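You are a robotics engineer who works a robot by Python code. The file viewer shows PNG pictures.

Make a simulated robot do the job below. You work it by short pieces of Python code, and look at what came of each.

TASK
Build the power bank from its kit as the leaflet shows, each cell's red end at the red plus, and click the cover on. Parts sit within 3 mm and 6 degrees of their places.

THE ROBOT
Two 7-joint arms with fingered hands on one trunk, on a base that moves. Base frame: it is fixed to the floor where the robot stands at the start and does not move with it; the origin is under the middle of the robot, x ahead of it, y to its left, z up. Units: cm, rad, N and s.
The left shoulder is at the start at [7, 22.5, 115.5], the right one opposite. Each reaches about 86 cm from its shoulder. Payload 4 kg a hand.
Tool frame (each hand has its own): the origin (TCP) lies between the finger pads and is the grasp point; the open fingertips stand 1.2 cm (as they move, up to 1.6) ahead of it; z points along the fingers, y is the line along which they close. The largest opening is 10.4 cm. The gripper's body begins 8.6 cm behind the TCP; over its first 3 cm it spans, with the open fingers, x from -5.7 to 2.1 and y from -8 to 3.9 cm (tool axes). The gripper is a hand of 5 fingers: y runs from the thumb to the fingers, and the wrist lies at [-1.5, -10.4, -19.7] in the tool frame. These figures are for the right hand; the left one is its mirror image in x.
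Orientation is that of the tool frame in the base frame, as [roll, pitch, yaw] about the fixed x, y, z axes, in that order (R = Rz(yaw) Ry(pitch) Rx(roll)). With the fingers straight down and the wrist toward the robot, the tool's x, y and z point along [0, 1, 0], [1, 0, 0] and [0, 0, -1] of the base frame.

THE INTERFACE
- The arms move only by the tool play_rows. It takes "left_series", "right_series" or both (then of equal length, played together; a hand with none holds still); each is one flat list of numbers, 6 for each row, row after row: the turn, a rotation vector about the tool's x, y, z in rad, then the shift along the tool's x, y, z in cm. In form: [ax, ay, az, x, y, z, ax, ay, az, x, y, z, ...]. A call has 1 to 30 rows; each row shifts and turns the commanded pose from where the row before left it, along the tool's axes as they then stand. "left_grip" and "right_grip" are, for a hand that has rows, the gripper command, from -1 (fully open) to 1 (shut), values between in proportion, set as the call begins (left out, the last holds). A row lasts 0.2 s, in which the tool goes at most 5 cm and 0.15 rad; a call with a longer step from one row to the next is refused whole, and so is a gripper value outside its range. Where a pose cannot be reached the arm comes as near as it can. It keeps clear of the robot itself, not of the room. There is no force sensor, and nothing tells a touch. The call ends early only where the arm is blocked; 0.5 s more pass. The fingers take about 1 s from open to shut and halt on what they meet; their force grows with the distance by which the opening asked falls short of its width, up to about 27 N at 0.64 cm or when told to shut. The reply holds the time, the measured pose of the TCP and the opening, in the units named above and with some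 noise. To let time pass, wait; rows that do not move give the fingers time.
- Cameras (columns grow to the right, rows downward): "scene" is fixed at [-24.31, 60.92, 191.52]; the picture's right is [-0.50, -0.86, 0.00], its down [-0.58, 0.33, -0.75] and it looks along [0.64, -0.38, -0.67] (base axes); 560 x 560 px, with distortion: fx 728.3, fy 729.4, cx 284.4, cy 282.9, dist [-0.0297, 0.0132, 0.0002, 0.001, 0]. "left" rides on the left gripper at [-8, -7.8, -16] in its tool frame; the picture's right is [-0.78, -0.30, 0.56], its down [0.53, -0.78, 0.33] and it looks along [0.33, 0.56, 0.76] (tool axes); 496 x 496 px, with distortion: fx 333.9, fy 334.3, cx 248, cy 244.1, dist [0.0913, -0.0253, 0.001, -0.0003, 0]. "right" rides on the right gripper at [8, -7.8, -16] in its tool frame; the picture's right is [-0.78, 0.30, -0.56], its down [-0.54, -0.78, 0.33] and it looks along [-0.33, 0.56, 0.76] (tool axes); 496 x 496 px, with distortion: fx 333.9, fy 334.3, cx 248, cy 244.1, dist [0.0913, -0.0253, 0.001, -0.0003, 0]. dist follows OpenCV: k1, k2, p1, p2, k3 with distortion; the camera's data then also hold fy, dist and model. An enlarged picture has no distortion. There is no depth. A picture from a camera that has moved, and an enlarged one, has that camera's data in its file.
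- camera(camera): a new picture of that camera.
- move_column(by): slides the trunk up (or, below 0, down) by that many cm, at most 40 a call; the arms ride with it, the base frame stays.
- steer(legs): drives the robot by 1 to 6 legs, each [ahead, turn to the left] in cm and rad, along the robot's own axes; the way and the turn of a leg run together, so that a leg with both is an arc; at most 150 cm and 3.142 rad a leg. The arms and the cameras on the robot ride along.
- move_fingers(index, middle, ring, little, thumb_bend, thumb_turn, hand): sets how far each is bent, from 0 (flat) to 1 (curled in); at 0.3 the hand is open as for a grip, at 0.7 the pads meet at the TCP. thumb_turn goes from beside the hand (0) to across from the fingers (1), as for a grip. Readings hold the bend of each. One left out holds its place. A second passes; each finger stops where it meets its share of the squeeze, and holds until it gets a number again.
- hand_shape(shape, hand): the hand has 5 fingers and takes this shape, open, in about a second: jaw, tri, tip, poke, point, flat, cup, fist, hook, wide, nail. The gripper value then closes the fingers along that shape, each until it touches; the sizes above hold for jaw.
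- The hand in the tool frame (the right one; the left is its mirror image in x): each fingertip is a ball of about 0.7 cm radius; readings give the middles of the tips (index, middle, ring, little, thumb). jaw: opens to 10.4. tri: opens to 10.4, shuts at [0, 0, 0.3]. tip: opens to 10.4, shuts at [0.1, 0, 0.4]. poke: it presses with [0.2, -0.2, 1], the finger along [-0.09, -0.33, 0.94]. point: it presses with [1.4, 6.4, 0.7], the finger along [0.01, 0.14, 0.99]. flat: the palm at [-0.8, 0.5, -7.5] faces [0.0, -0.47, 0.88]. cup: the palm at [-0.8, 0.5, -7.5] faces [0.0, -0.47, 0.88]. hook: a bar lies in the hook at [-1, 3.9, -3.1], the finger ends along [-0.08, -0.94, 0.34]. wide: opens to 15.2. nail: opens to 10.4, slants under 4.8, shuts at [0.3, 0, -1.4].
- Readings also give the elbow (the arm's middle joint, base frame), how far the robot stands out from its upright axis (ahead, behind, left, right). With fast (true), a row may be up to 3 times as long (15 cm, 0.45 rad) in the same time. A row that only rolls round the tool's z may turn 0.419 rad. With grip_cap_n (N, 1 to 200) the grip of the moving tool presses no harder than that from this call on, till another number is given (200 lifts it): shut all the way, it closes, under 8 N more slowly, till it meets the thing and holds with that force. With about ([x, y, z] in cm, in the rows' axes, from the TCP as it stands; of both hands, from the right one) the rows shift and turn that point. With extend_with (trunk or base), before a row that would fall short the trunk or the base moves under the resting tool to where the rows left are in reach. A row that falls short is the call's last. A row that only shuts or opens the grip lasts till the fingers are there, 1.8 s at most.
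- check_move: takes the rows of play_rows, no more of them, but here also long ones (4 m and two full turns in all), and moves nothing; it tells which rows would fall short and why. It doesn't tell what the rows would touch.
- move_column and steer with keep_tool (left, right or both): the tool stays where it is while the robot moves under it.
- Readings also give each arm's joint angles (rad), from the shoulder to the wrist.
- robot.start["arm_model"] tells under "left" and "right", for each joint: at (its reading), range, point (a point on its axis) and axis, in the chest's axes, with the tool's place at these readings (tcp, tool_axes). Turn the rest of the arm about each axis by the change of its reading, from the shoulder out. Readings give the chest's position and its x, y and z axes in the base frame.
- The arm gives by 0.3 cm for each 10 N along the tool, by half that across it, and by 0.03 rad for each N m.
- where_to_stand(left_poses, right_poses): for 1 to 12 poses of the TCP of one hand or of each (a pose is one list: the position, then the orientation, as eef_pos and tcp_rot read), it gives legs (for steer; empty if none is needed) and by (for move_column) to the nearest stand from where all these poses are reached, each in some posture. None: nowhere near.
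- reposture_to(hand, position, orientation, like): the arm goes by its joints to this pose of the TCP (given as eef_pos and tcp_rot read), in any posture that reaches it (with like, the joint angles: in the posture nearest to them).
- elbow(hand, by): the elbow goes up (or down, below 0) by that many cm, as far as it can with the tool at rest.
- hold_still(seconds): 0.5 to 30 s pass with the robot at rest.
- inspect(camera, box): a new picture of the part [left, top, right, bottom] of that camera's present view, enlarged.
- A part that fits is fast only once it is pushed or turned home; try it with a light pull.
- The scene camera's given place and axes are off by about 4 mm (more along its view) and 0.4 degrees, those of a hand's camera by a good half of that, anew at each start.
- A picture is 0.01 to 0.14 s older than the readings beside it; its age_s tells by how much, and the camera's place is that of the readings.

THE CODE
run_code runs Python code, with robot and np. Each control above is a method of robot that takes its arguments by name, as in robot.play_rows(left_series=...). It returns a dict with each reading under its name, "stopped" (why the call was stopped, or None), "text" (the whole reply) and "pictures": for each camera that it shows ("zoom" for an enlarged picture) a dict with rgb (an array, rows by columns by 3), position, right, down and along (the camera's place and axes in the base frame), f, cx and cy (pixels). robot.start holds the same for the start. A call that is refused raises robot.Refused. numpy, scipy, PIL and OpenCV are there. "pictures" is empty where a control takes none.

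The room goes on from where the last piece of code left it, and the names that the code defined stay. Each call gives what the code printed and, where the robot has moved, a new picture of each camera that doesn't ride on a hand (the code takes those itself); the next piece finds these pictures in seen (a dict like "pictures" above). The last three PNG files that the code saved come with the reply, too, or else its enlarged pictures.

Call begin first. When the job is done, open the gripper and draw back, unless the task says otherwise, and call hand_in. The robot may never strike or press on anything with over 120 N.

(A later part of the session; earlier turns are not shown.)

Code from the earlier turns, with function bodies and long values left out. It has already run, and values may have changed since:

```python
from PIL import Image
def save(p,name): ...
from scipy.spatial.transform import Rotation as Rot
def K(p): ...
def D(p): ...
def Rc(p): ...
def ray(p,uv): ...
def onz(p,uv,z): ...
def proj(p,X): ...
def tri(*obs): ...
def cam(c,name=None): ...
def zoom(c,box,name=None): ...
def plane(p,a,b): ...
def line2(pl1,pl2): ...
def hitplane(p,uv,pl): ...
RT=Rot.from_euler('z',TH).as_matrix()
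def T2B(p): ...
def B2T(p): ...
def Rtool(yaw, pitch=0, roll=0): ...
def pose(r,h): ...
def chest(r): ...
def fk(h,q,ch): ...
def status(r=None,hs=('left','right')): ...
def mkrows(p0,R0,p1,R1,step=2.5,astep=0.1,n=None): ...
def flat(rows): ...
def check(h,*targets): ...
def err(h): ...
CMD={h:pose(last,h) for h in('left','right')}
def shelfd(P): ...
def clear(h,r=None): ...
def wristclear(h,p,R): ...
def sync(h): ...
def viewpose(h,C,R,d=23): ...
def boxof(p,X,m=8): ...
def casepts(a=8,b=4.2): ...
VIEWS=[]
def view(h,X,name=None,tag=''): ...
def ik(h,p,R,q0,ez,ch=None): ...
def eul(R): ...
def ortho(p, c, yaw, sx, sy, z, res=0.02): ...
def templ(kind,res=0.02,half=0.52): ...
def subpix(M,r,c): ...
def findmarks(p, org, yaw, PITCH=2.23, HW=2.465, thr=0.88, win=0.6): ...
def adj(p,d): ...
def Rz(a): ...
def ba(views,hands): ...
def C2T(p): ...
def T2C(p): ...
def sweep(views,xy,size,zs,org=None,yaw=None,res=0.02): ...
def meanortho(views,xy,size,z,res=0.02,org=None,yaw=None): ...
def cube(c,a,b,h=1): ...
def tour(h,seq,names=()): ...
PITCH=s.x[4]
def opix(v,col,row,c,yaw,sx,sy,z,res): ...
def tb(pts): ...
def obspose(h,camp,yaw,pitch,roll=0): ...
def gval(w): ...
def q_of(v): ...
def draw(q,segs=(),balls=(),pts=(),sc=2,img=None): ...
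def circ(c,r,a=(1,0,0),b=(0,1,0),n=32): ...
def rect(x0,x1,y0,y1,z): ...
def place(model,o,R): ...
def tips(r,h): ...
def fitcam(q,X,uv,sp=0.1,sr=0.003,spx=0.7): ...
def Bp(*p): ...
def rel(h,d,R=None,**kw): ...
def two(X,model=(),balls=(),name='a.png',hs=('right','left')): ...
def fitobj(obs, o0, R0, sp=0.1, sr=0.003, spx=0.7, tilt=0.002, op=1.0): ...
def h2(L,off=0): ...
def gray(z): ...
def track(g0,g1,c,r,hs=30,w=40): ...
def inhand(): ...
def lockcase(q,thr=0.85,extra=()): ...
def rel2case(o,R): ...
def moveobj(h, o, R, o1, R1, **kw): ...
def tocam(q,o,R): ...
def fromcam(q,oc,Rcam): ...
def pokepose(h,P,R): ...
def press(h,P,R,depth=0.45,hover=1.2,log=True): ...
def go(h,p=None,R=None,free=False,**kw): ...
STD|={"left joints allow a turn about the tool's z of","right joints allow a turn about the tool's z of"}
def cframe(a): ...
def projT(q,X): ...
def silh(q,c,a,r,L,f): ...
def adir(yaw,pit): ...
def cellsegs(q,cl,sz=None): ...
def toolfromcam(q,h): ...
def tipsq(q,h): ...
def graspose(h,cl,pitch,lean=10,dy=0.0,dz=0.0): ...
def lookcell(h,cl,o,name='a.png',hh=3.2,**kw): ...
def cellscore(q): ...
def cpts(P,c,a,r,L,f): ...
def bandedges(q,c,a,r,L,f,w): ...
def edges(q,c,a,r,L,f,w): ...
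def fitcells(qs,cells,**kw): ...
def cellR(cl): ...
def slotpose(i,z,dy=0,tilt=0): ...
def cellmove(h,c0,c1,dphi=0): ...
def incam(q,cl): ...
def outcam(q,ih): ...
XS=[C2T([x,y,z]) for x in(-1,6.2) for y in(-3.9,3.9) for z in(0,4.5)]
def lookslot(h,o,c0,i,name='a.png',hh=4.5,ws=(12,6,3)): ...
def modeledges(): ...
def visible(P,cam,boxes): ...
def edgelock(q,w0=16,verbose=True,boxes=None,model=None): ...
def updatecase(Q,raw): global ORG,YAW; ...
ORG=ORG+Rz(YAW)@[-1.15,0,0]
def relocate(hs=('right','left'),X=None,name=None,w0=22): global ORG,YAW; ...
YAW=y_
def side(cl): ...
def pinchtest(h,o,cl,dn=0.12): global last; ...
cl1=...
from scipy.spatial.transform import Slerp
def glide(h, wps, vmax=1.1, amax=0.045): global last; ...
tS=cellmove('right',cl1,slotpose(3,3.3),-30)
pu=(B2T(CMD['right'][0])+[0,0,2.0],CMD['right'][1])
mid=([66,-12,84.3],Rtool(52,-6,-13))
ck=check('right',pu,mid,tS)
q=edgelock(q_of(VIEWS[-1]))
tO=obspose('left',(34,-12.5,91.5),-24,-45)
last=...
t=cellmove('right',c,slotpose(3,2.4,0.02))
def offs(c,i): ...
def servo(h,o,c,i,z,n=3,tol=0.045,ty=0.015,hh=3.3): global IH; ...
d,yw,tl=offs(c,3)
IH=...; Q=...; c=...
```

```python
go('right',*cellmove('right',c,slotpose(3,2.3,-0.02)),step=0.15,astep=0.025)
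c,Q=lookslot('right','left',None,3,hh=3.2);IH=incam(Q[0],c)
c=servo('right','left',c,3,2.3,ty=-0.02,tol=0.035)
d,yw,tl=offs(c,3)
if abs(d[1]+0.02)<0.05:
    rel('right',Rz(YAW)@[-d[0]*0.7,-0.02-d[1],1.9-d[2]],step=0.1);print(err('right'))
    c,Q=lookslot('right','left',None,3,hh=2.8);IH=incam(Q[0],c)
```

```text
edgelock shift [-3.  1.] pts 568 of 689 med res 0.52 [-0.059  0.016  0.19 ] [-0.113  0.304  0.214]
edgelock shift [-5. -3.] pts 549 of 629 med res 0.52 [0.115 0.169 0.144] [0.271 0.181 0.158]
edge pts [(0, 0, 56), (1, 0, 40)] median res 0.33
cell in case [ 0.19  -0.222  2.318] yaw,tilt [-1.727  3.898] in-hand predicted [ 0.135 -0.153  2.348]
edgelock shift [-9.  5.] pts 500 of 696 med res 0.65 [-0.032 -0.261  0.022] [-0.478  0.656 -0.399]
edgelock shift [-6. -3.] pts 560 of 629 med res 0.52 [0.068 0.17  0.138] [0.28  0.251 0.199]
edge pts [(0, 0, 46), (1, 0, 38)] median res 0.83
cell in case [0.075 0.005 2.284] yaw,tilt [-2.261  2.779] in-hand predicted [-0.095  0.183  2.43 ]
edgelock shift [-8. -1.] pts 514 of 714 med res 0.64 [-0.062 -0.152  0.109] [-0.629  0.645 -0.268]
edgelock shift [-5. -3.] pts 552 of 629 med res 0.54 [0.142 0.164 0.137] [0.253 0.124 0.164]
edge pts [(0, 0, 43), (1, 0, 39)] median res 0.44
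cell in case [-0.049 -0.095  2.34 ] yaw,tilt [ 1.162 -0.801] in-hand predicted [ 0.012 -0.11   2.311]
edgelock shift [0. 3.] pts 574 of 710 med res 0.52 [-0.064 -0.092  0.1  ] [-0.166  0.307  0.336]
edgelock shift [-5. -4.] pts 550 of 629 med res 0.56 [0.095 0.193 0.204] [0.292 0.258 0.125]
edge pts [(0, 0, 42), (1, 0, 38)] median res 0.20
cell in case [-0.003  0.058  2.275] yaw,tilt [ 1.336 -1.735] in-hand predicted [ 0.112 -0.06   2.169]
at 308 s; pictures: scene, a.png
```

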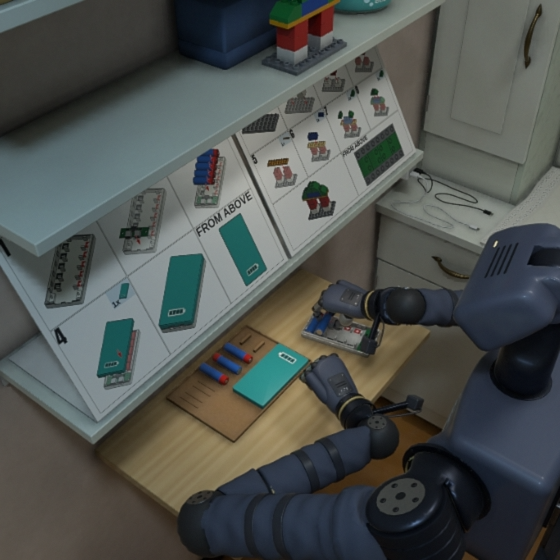

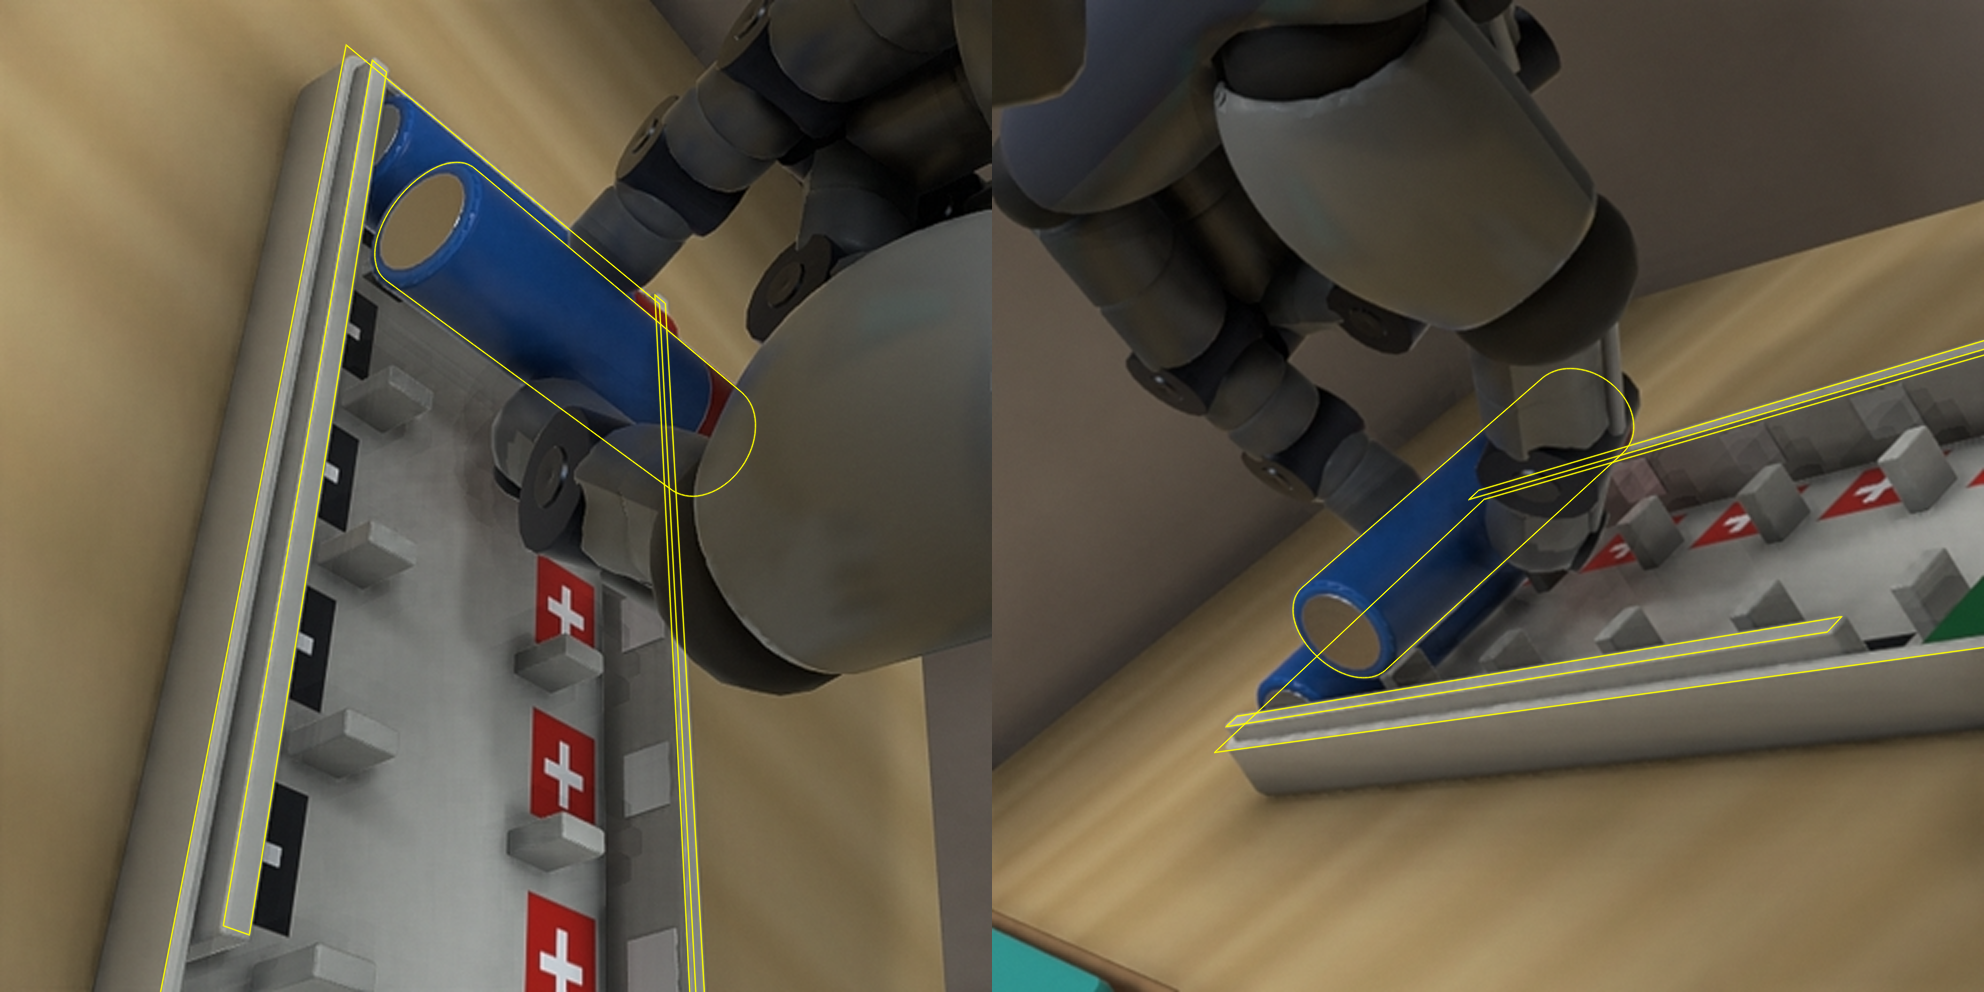

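```python
o_,y_=updatecase(Q,[q_of(v) for v in VIEWS[-2:]]);ORG[:2]=o_[:2];YAW=y_
rel('right',Rz(YAW)@[-0.03,0.08,0],step=0.1);rel('right',[0,0,-0.42],step=0.1);print(err('right'))
c,Q=lookslot('right','left',None,3,hh=2.8,name='b.png');IH=incam(Q[0],c)
rel('right',Rz(YAW)@[0,-0.2,0],step=0.05);print(err('right'))
c,Q=lookslot('right','left',None,3,hh=2.8);IH=incam(Q[0],c)
```

```text
case from views [[ 59.185 -27.653  80.282]
 [ 59.524 -27.889  80.495]] [15.374 12.607]
(array([-0.182, -0.1  , -0.193]), array([-0.06 , -0.098, -0.239]))
edgelock shift [-3. -1.] pts 552 of 701 med res 0.52 [ 0.193  0.197 -0.06 ] [ 0.573 -0.491 -0.345]
edgelock shift [-4. -7.] pts 521 of 626 med res 0.54 [ 0.364 -0.026 -0.253] [-0.535 -0.55  -0.061]
edge pts [(0, 0, 41), (1, 0, 47)] median res 0.26
cell in case [-0.135  0.122  1.901] yaw,tilt [ 1.282 -3.197] in-hand predicted [ 0.001 -0.021  1.805]
(array([-0.181, -0.1  , -0.353]), array([ 0.193, -0.294, -0.131]))
edgelock shift [ 2. -3.] pts 557 of 698 med res 0.53 [ 0.046  0.167 -0.112] [ 0.446 -0.481 -0.406]
edgelock shift [-4. -7.] pts 526 of 626 med res 0.63 [ 0.394  0.001 -0.253] [-0.528 -0.615 -0.107]
edge pts [(0, 0, 40), (1, 0, 46)] median res 0.35
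cell in case [-0.143 -0.086  1.868] yaw,tilt [ 1.114 -1.835] in-hand predicted [-0.148 -0.086  1.873]
at 310 s; pictures: scene, b.png, a.png
```

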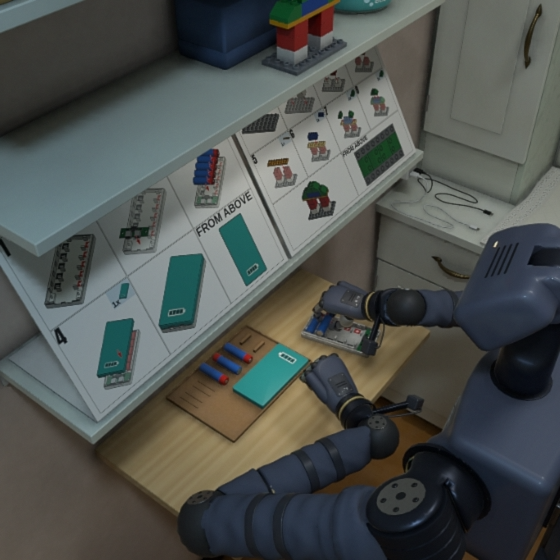

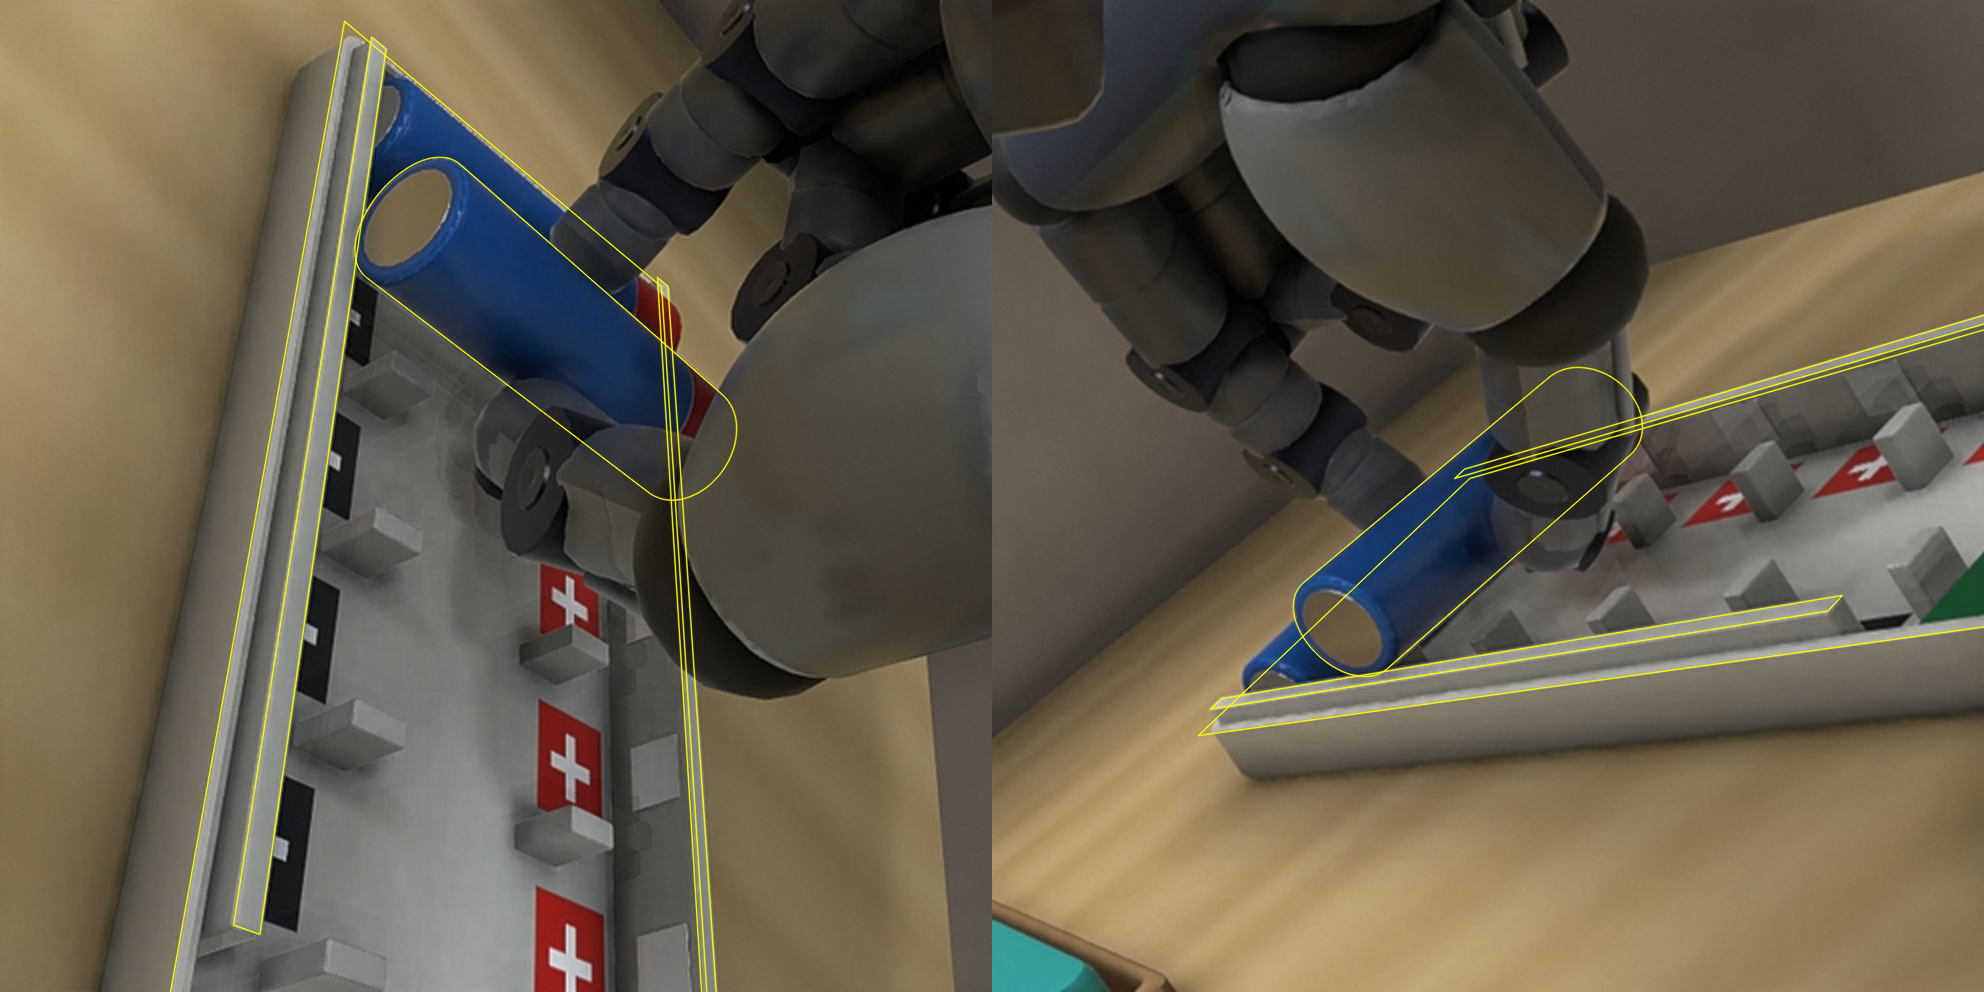

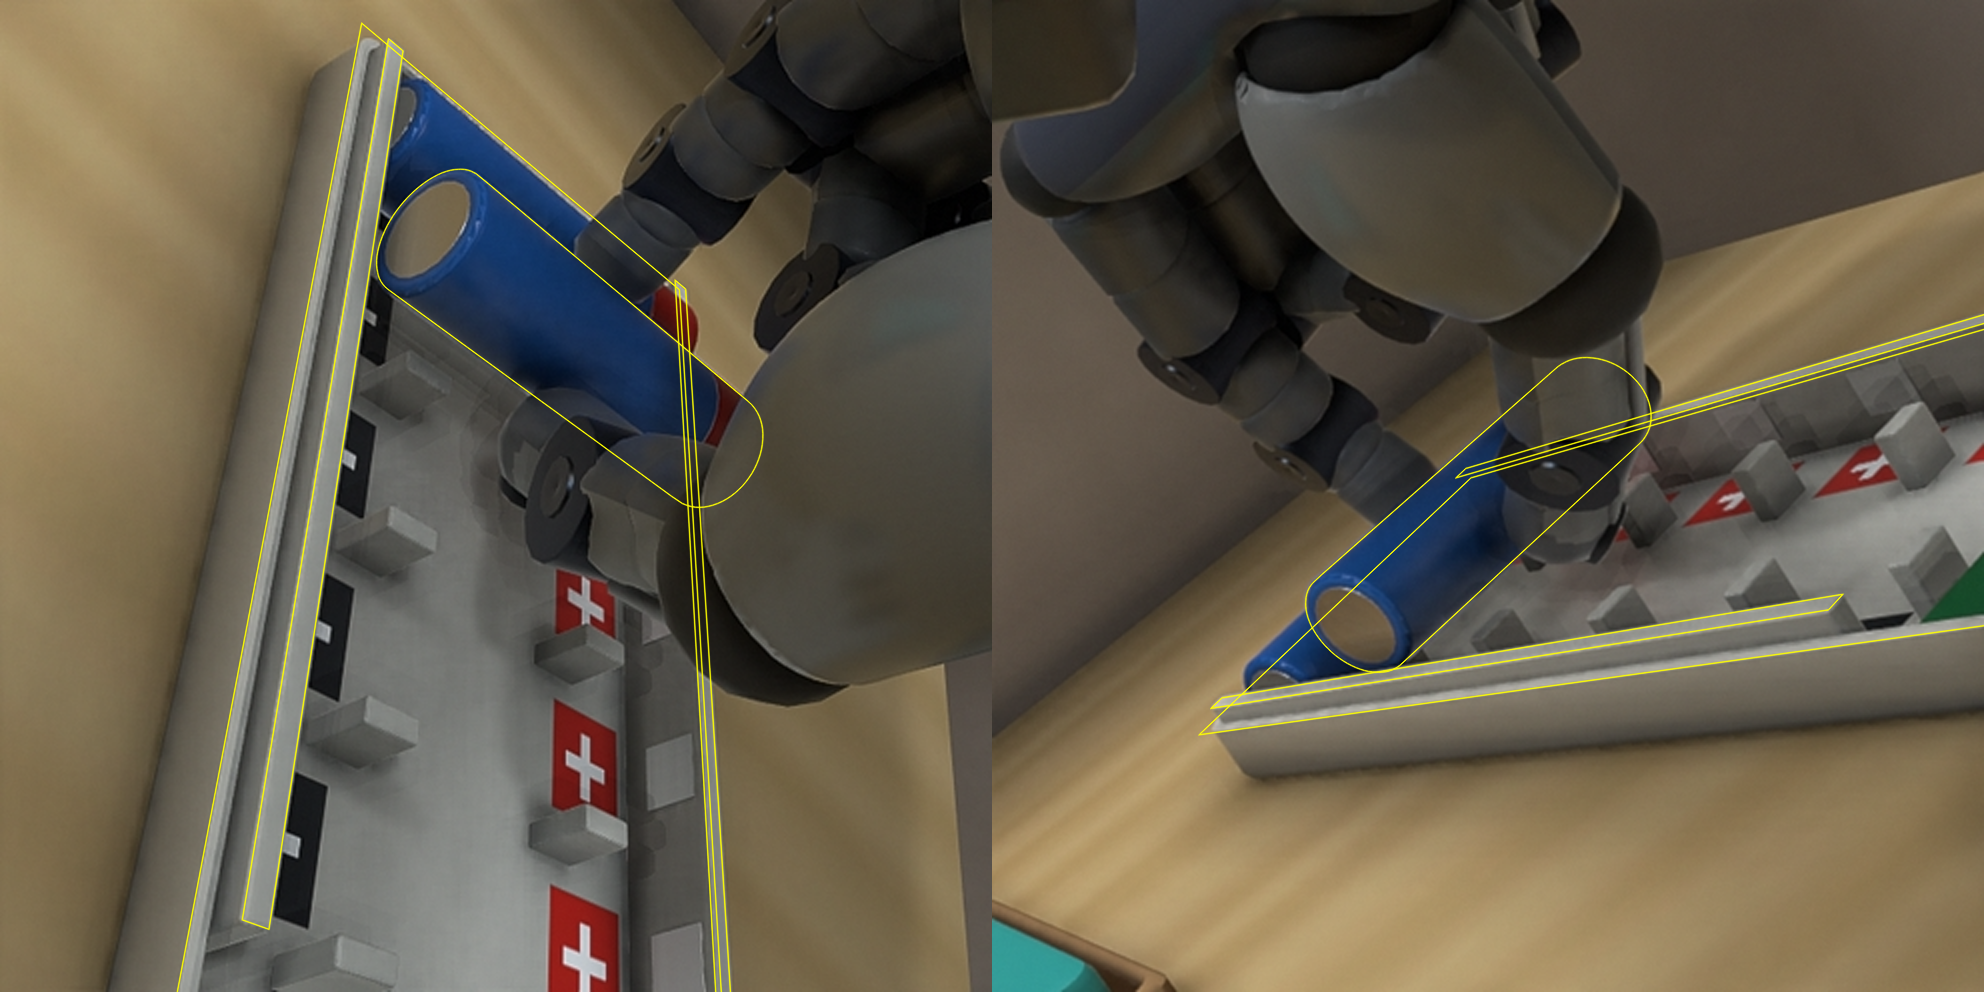

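```python
import inspect as _i
ORG[:2]=[59.5,-27.9];YAW=np.radians(12.8)
status()
c,Q=lookslot('right','left',None,3,hh=3.3)
print(offs(c,3))
for q in Q: print(q['position'])
```

```text
left tcp [ 52.632 -12.087  85.65 ] yaw -23.8 z [0.644, -0.288, -0.708] w 9.6 wrist [33.661 -2.115 92.22 ] elbow [45.041 26.782 92.862] q [1.066, 0.326, -1.813, 2.267, -0.482, -1.581, 1.559]
right tcp [ 61.226 -27.303  82.54 ] yaw 11.9 z [0.415, -0.155, -0.897] w 1.85 wrist [ 43.706 -27.667  96.597] elbow [ 25.395 -51.178  87.837] q [0.302, 0.86, -0.581, 2.325, 0.079, -1.255, 0.717]
base [11.09, -0.15, 0.392] chest [ 10.293  -4.338 108.69 ] stopped None t 310.1
edgelock shift [-2. -1.] pts 570 of 706 med res 0.51 [ 0.004 -0.026  0.104] [-0.23   0.115  0.094]
edgelock shift [-4. -5.] pts 542 of 630 med res 0.59 [0.113 0.152 0.033] [0.073 0.034 0.12 ]
edge pts [(0, 0, 39), (1, 0, 47)] median res 0.24
cell in case [-0.157 -0.062  1.889] yaw,tilt [ 1.341 -1.837] in-hand predicted [-0.144 -0.07   1.883]
(array([-0.157, -0.062,  1.889]), np.float64(1.34074410201658), np.float64(-1.8367974636310616))
[50.406  1.27  92.178]
[36.436  1.623 91.229]
at 310 s; pictures: a.png
```

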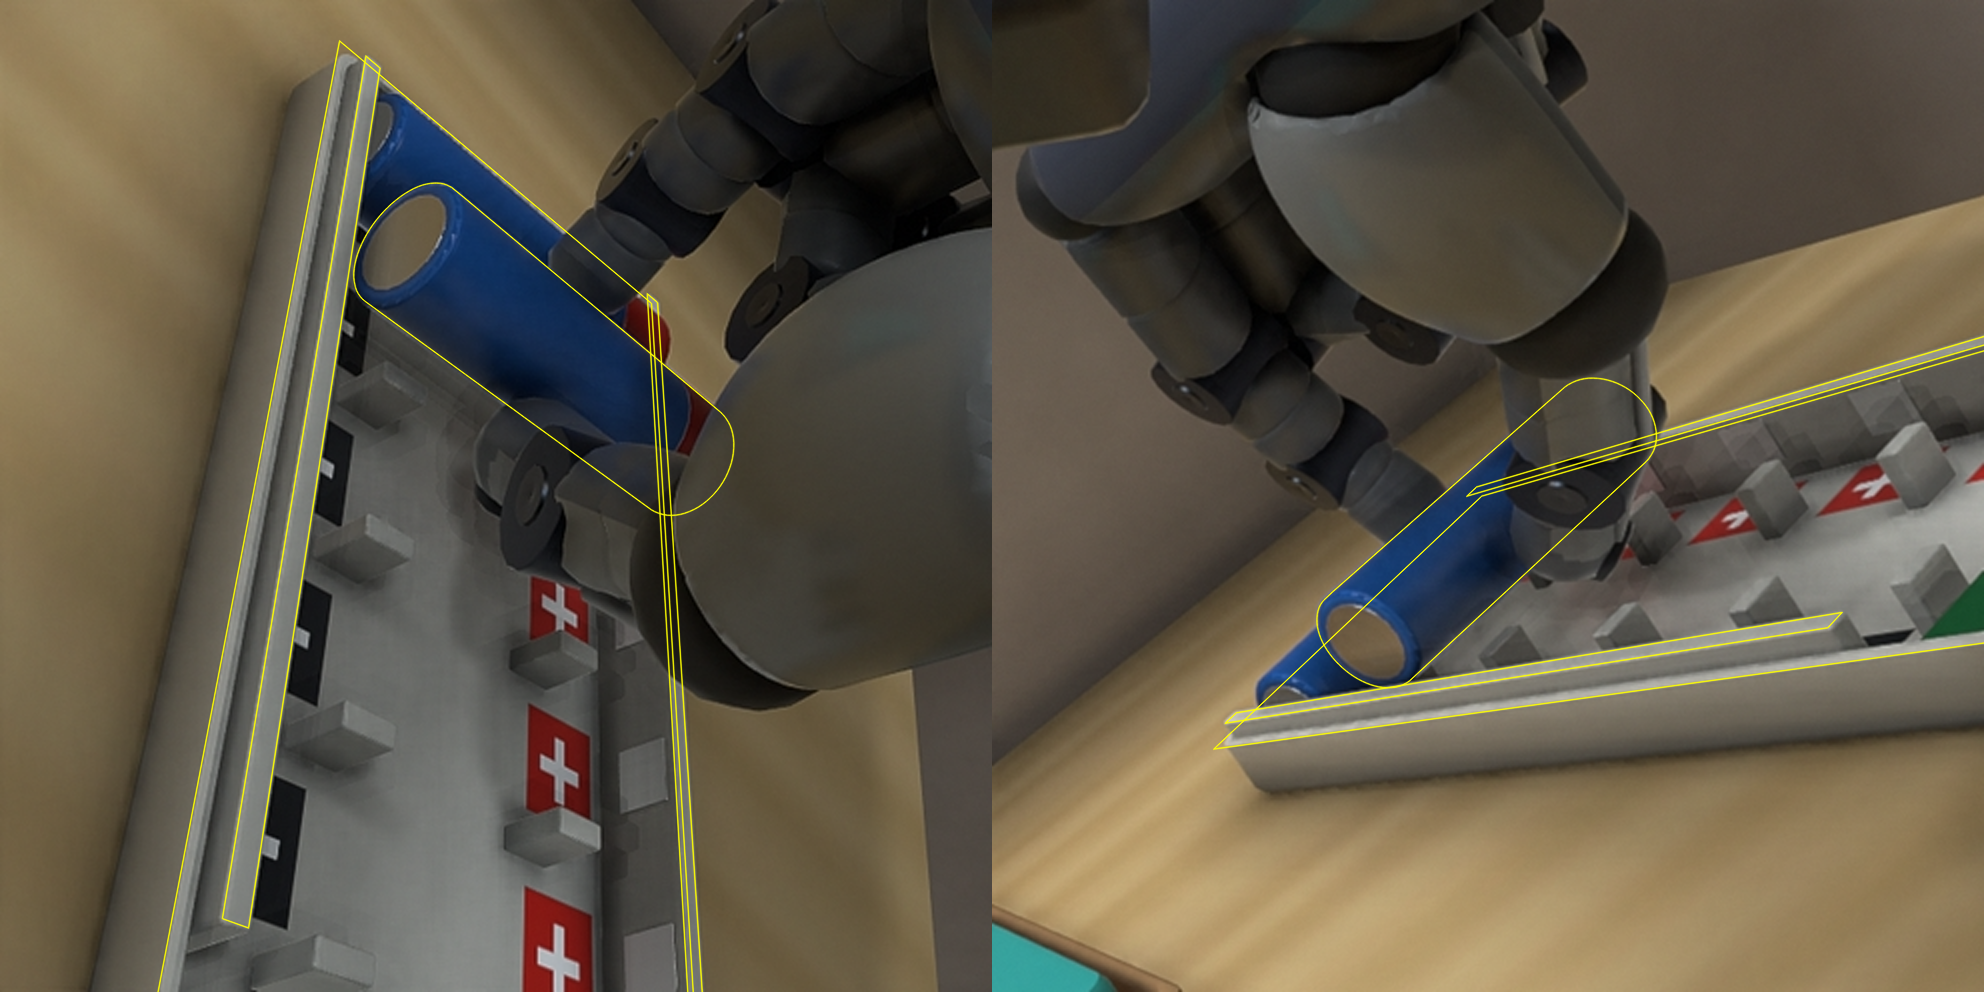

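```python
IH=incam(Q[0],c)
go('right',*cellmove('right',c,slotpose(3,1.82,-0.04,-1.0)),step=0.2)
c,Q=lookslot('right','left',None,3,hh=3.3);IH=incam(Q[0],c);print(err('right'))
go('right',*cellmove('right',c,slotpose(3,1.6,offs(c,3)[0][1],-0.3)),step=0.15)
c,Q=lookslot('right','left',None,3,hh=3.3);print(err('right'))
```

```text
edgelock shift [-6. -1.] pts 558 of 692 med res 0.51 [0.105 0.067 0.131] [0.022 0.035 0.022]
edgelock shift [-3. -6.] pts 544 of 629 med res 0.54 [0.142 0.157 0.025] [ 0.017 -0.049  0.087]
edge pts [(0, 0, 40), (1, 0, 27)] median res 0.34
cell in case [ 0.113 -0.038  1.864] yaw,tilt [ 0.073 -1.132] in-hand predicted [ 0.082 -0.002  1.889]
(array([-0.254, -0.083, -0.17 ]), array([ 0.251, -0.071, -0.303]))
edgelock shift [ 3. -2.] pts 559 of 693 med res 0.50 [-0.079  0.037  0.032] [-0.029  0.009  0.059]
edgelock shift [-3. -6.] pts 540 of 630 med res 0.54 [ 0.115  0.149 -0.042] [-0.045 -0.09   0.077]
edge pts [(0, 0, 25), (1, 0, 28)] median res 0.23
cell in case [-0.006  0.123  1.659] yaw,tilt [-5.029  1.669] in-hand predicted [ 0.007 -0.005  1.649]
(array([-0.059, -0.102, -0.181]), array([ 0.32 ,  0.045, -0.   ]))
at 312 s; pictures: scene, a.png
```

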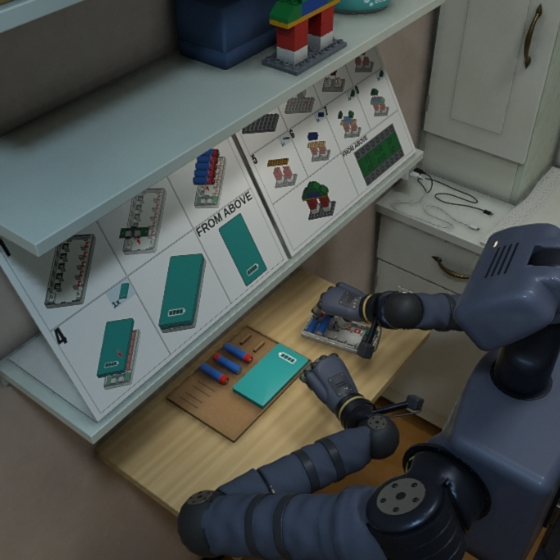

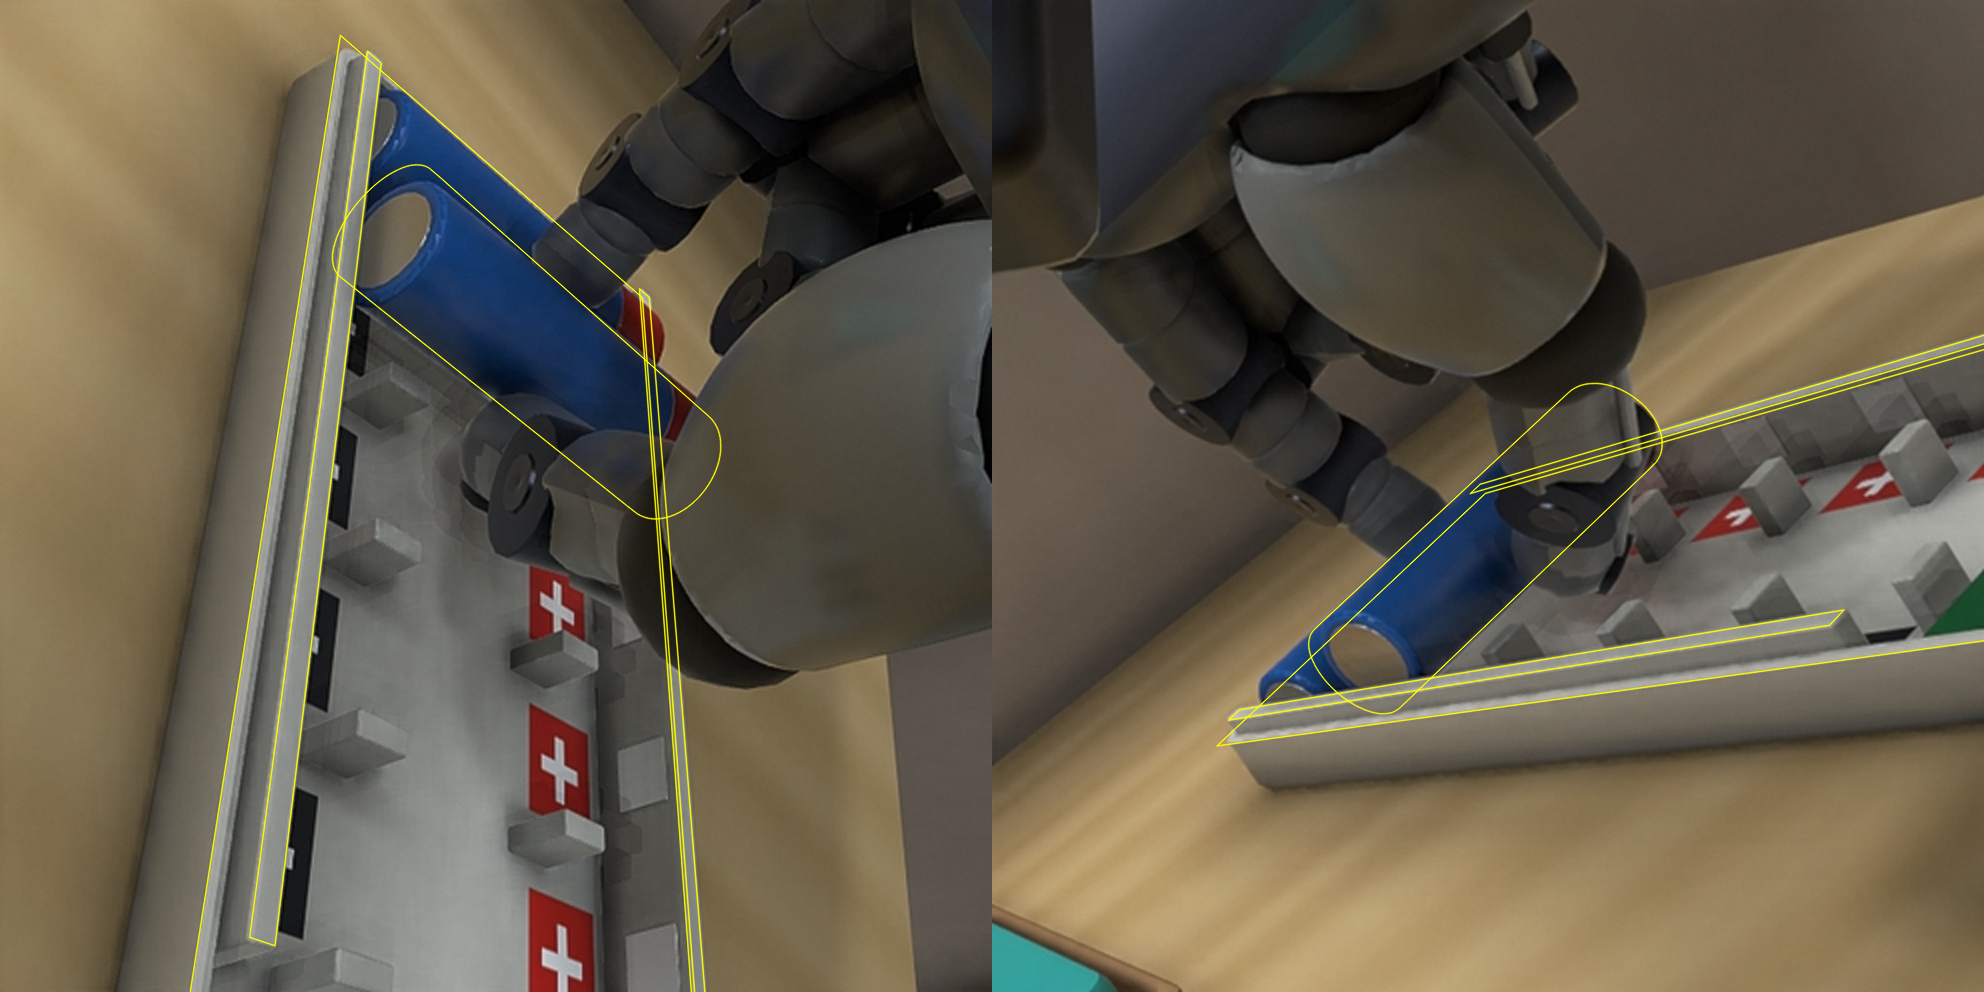

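```python
c0=outcam(Q[0],IH)
c,Q=lookslot('right','left',c0,3,hh=3.3,ws=(4,3,2))
```

```text
edgelock shift [ 3. -1.] pts 555 of 693 med res 0.54 [-0.087  0.039  0.032] [-0.023  0.03   0.047]
edgelock shift [-3. -6.] pts 538 of 630 med res 0.55 [ 0.124  0.145 -0.049] [-0.051 -0.112  0.082]
edge pts [(0, 0, 21), (1, 0, 24)] median res 0.24
cell in case [-0.04   0.125  1.677] yaw,tilt [-2.556  0.964] in-hand predicted [ 0.007 -0.004  1.648]
at 312 s; pictures: a.png
```

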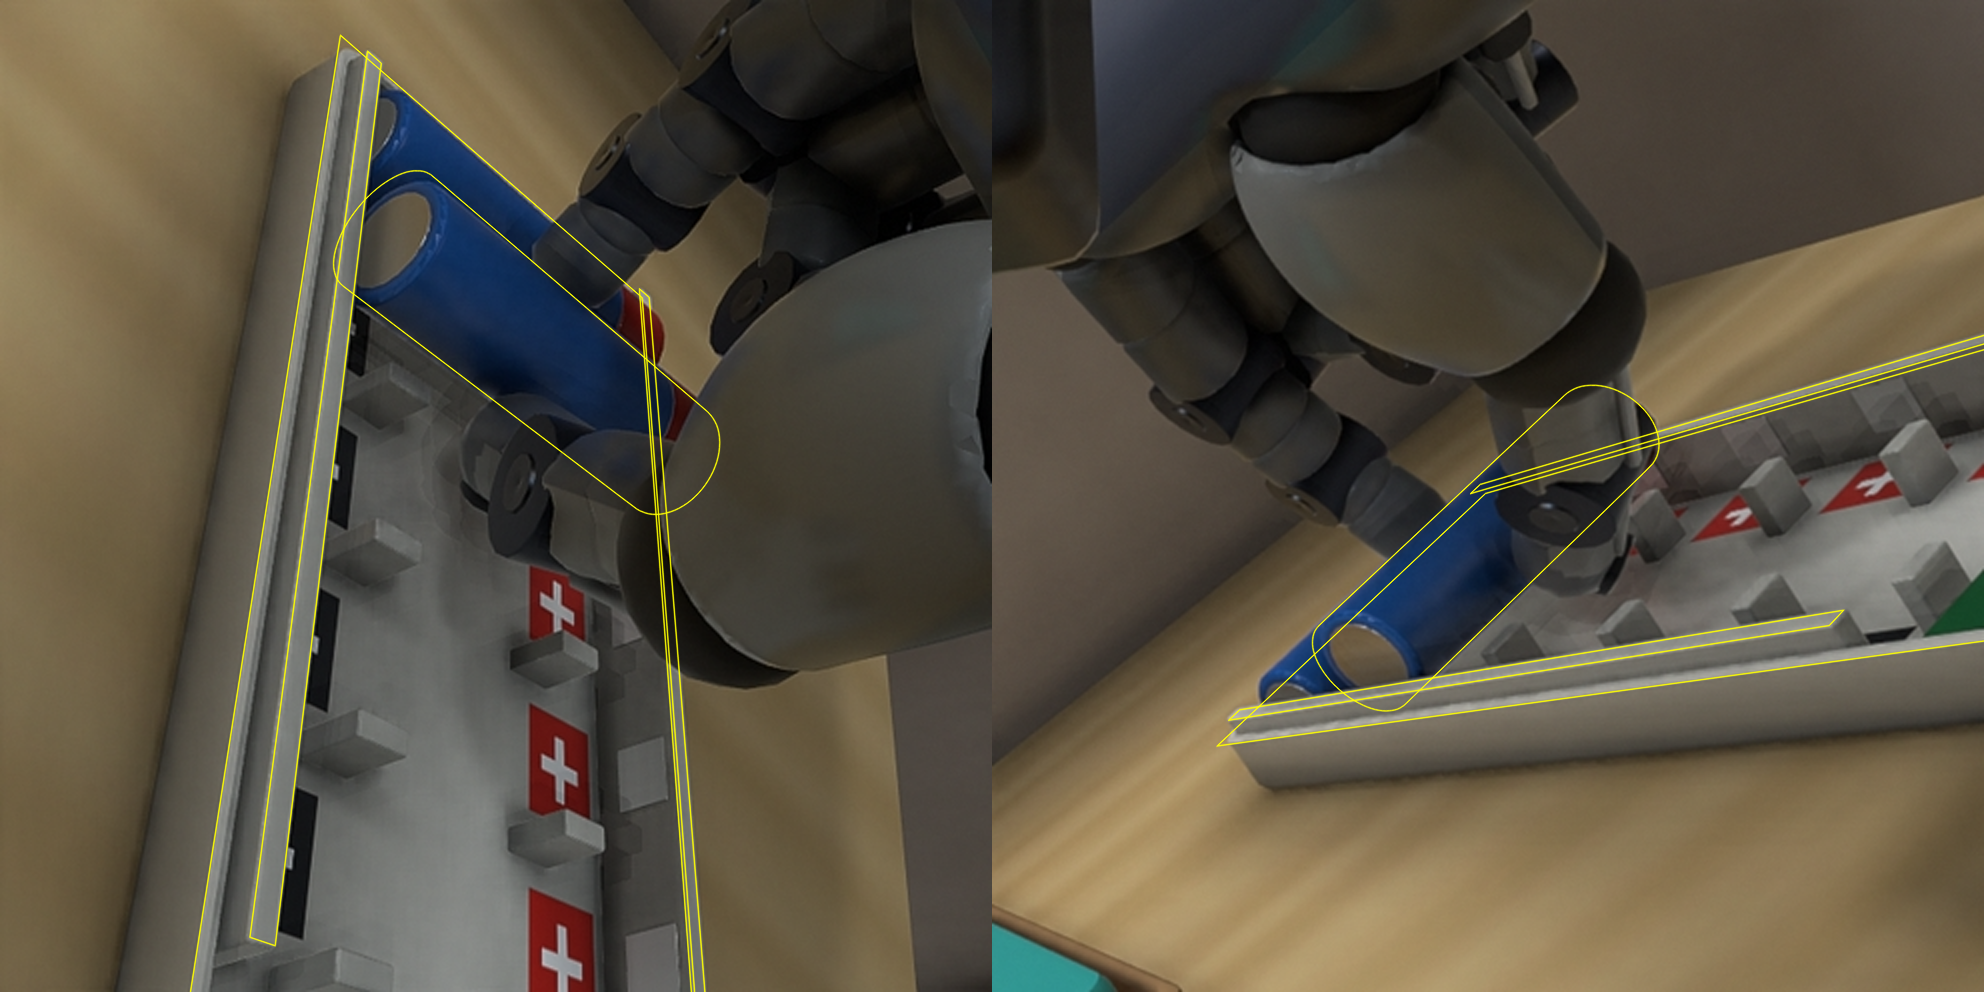

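```python
rel('right',[0,0,-0.06])
last=robot.play_rows(right_series=[0]*12,right_grip=gval(2.3));print(last['right_width'],last['right_fingertips'])
rel('right',[-0.2,0,2.4],step=0.5)
c,Q=lookslot('right','left',slotpose(3,1.6),3,hh=3.3,ws=(6,3,2))
```

```text
2.25 [[0.01, 1.83, 0.45], [-0.78, -0.26, -5.38], [-2.48, -0.57, -6.1], [-3.62, -0.72, -6.72], [0.09, -1.9, 0.31]]
edgelock shift [-2. -8.] pts 598 of 705 med res 0.51 [ 0.069  0.159 -0.004] [-0.033 -0.041  0.028]
edgelock shift [-7. -6.] pts 527 of 630 med res 0.56 [ 0.161  0.145 -0.195] [-0.04  -0.105  0.094]
edge pts [(0, 0, 27), (1, 0, 50)] median res 0.14
cell in case [0.031 0.004 1.63 ] yaw,tilt [ 1.189 -0.833] in-hand predicted [-0.   0.   1.6]
at 316 s; pictures: scene, a.png
```

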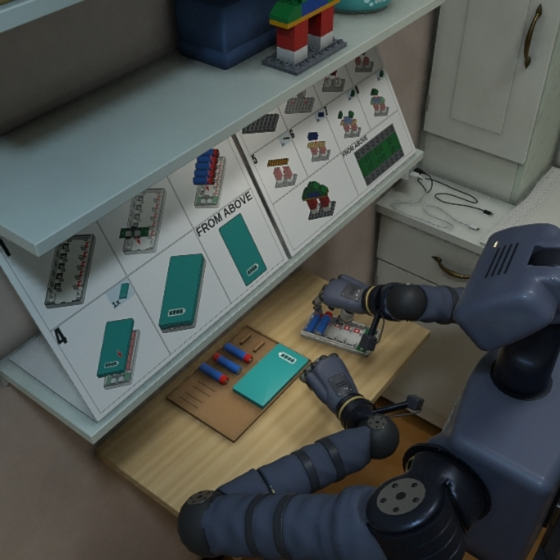

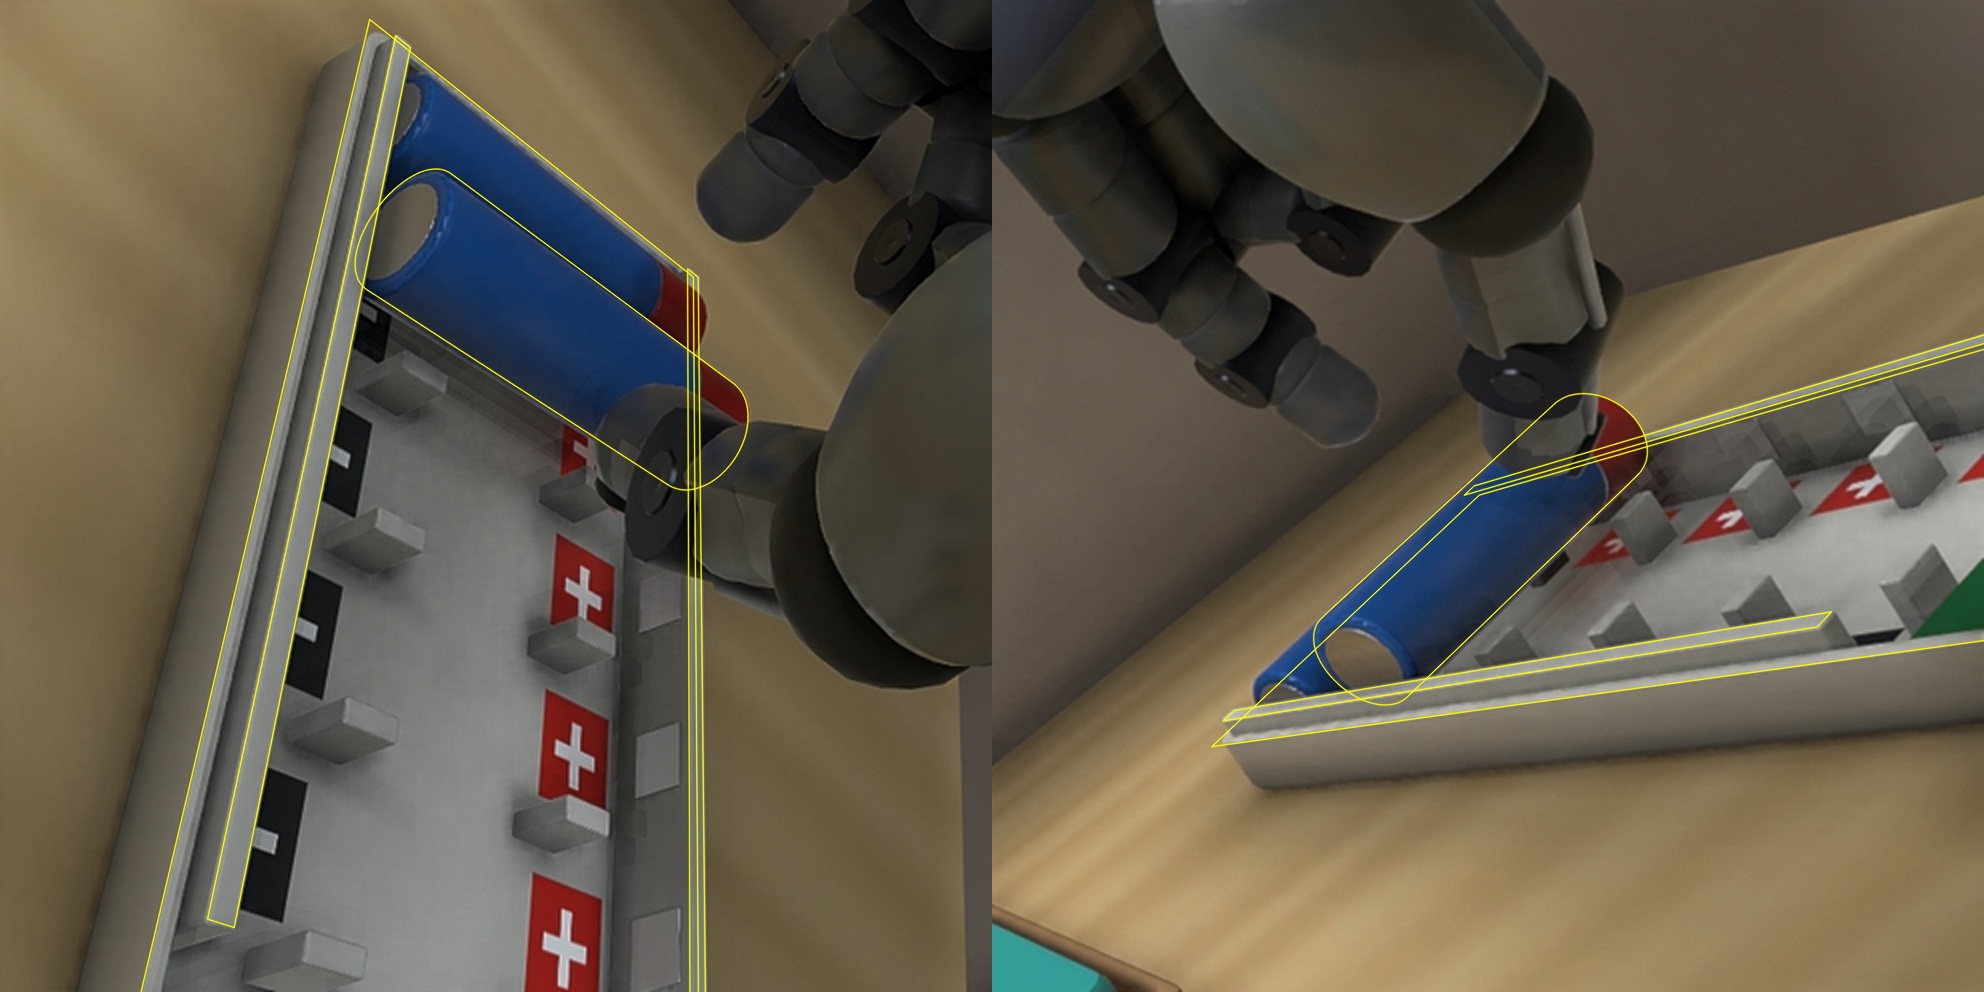

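```python
def presshover(h,o,i,c,pitch=-2.5):
    global last
    x0=(i-2)*PITCH
    go(h,C2T([x0,0,4.3]),Rtool(np.degrees(YAW),pitch,0),step=1.0,astep=0.08,free=True)
    last=robot.play_rows(**{h+'_series':[0]*6,h+'_grip':gval(1.5),'grip_cap_n':200})
    last=robot.play_rows(**{h+'_series':[0]*12,h+'_grip':gval(0.35)})
    c,Q=lookslot(h,o,c,i,hh=4.8,ws=(5,3,2));tp=[T2C(t)-[x0,0,0] for t in tipsq(Q[0],h)];print('tips',tp,last[h+'_width'],err(h))
    Image.fromarray(np.hstack([draw(q,cellsegs(q,c),list(zip(tipsq(Q[0],h),(0.68,0.75)))) for q in Q])).save('a.png')
    return c,Q,tp
c,Q,tp=presshover('right','left',3,c);status(hs=['right'])
```

```text
edgelock shift [ 5. -1.] pts 752 of 927 med res 0.73 [-0.079  0.056 -0.043] [ 0.065 -0.149  0.002]
edgelock shift [-7. -5.] pts 525 of 628 med res 0.53 [ 0.105  0.162 -0.211] [-0.03  -0.028  0.062]
edge pts [(0, 0, 19), (1, 0, 77)] median res 0.17
cell in case [0.013 0.031 1.628] yaw,tilt [ 0.787 -1.145] in-hand predicted [0.031 0.004 1.63 ]
tips [array([ 0.605, -0.01 ,  3.702]), array([-1.367, -0.083,  3.703])] 0.31 (array([-0.238, -0.217, -0.183]), array([ 0.136, -0.084, -0.194]))
right tcp [ 61.428 -27.625  84.41 ] yaw 12.6 z [0.044, 0.012, -0.999] w 0.31 wrist [ 50.699 -31.571 103.604] elbow [ 30.405 -50.939  90.269] q [0.545, 0.843, -0.468, 2.143, 0.75, -1.454, 0.538]
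base [11.09, -0.15, 0.392] chest [ 10.293  -4.338 108.69 ] stopped None t 322.4
at 324 s; pictures: scene, a.png
```

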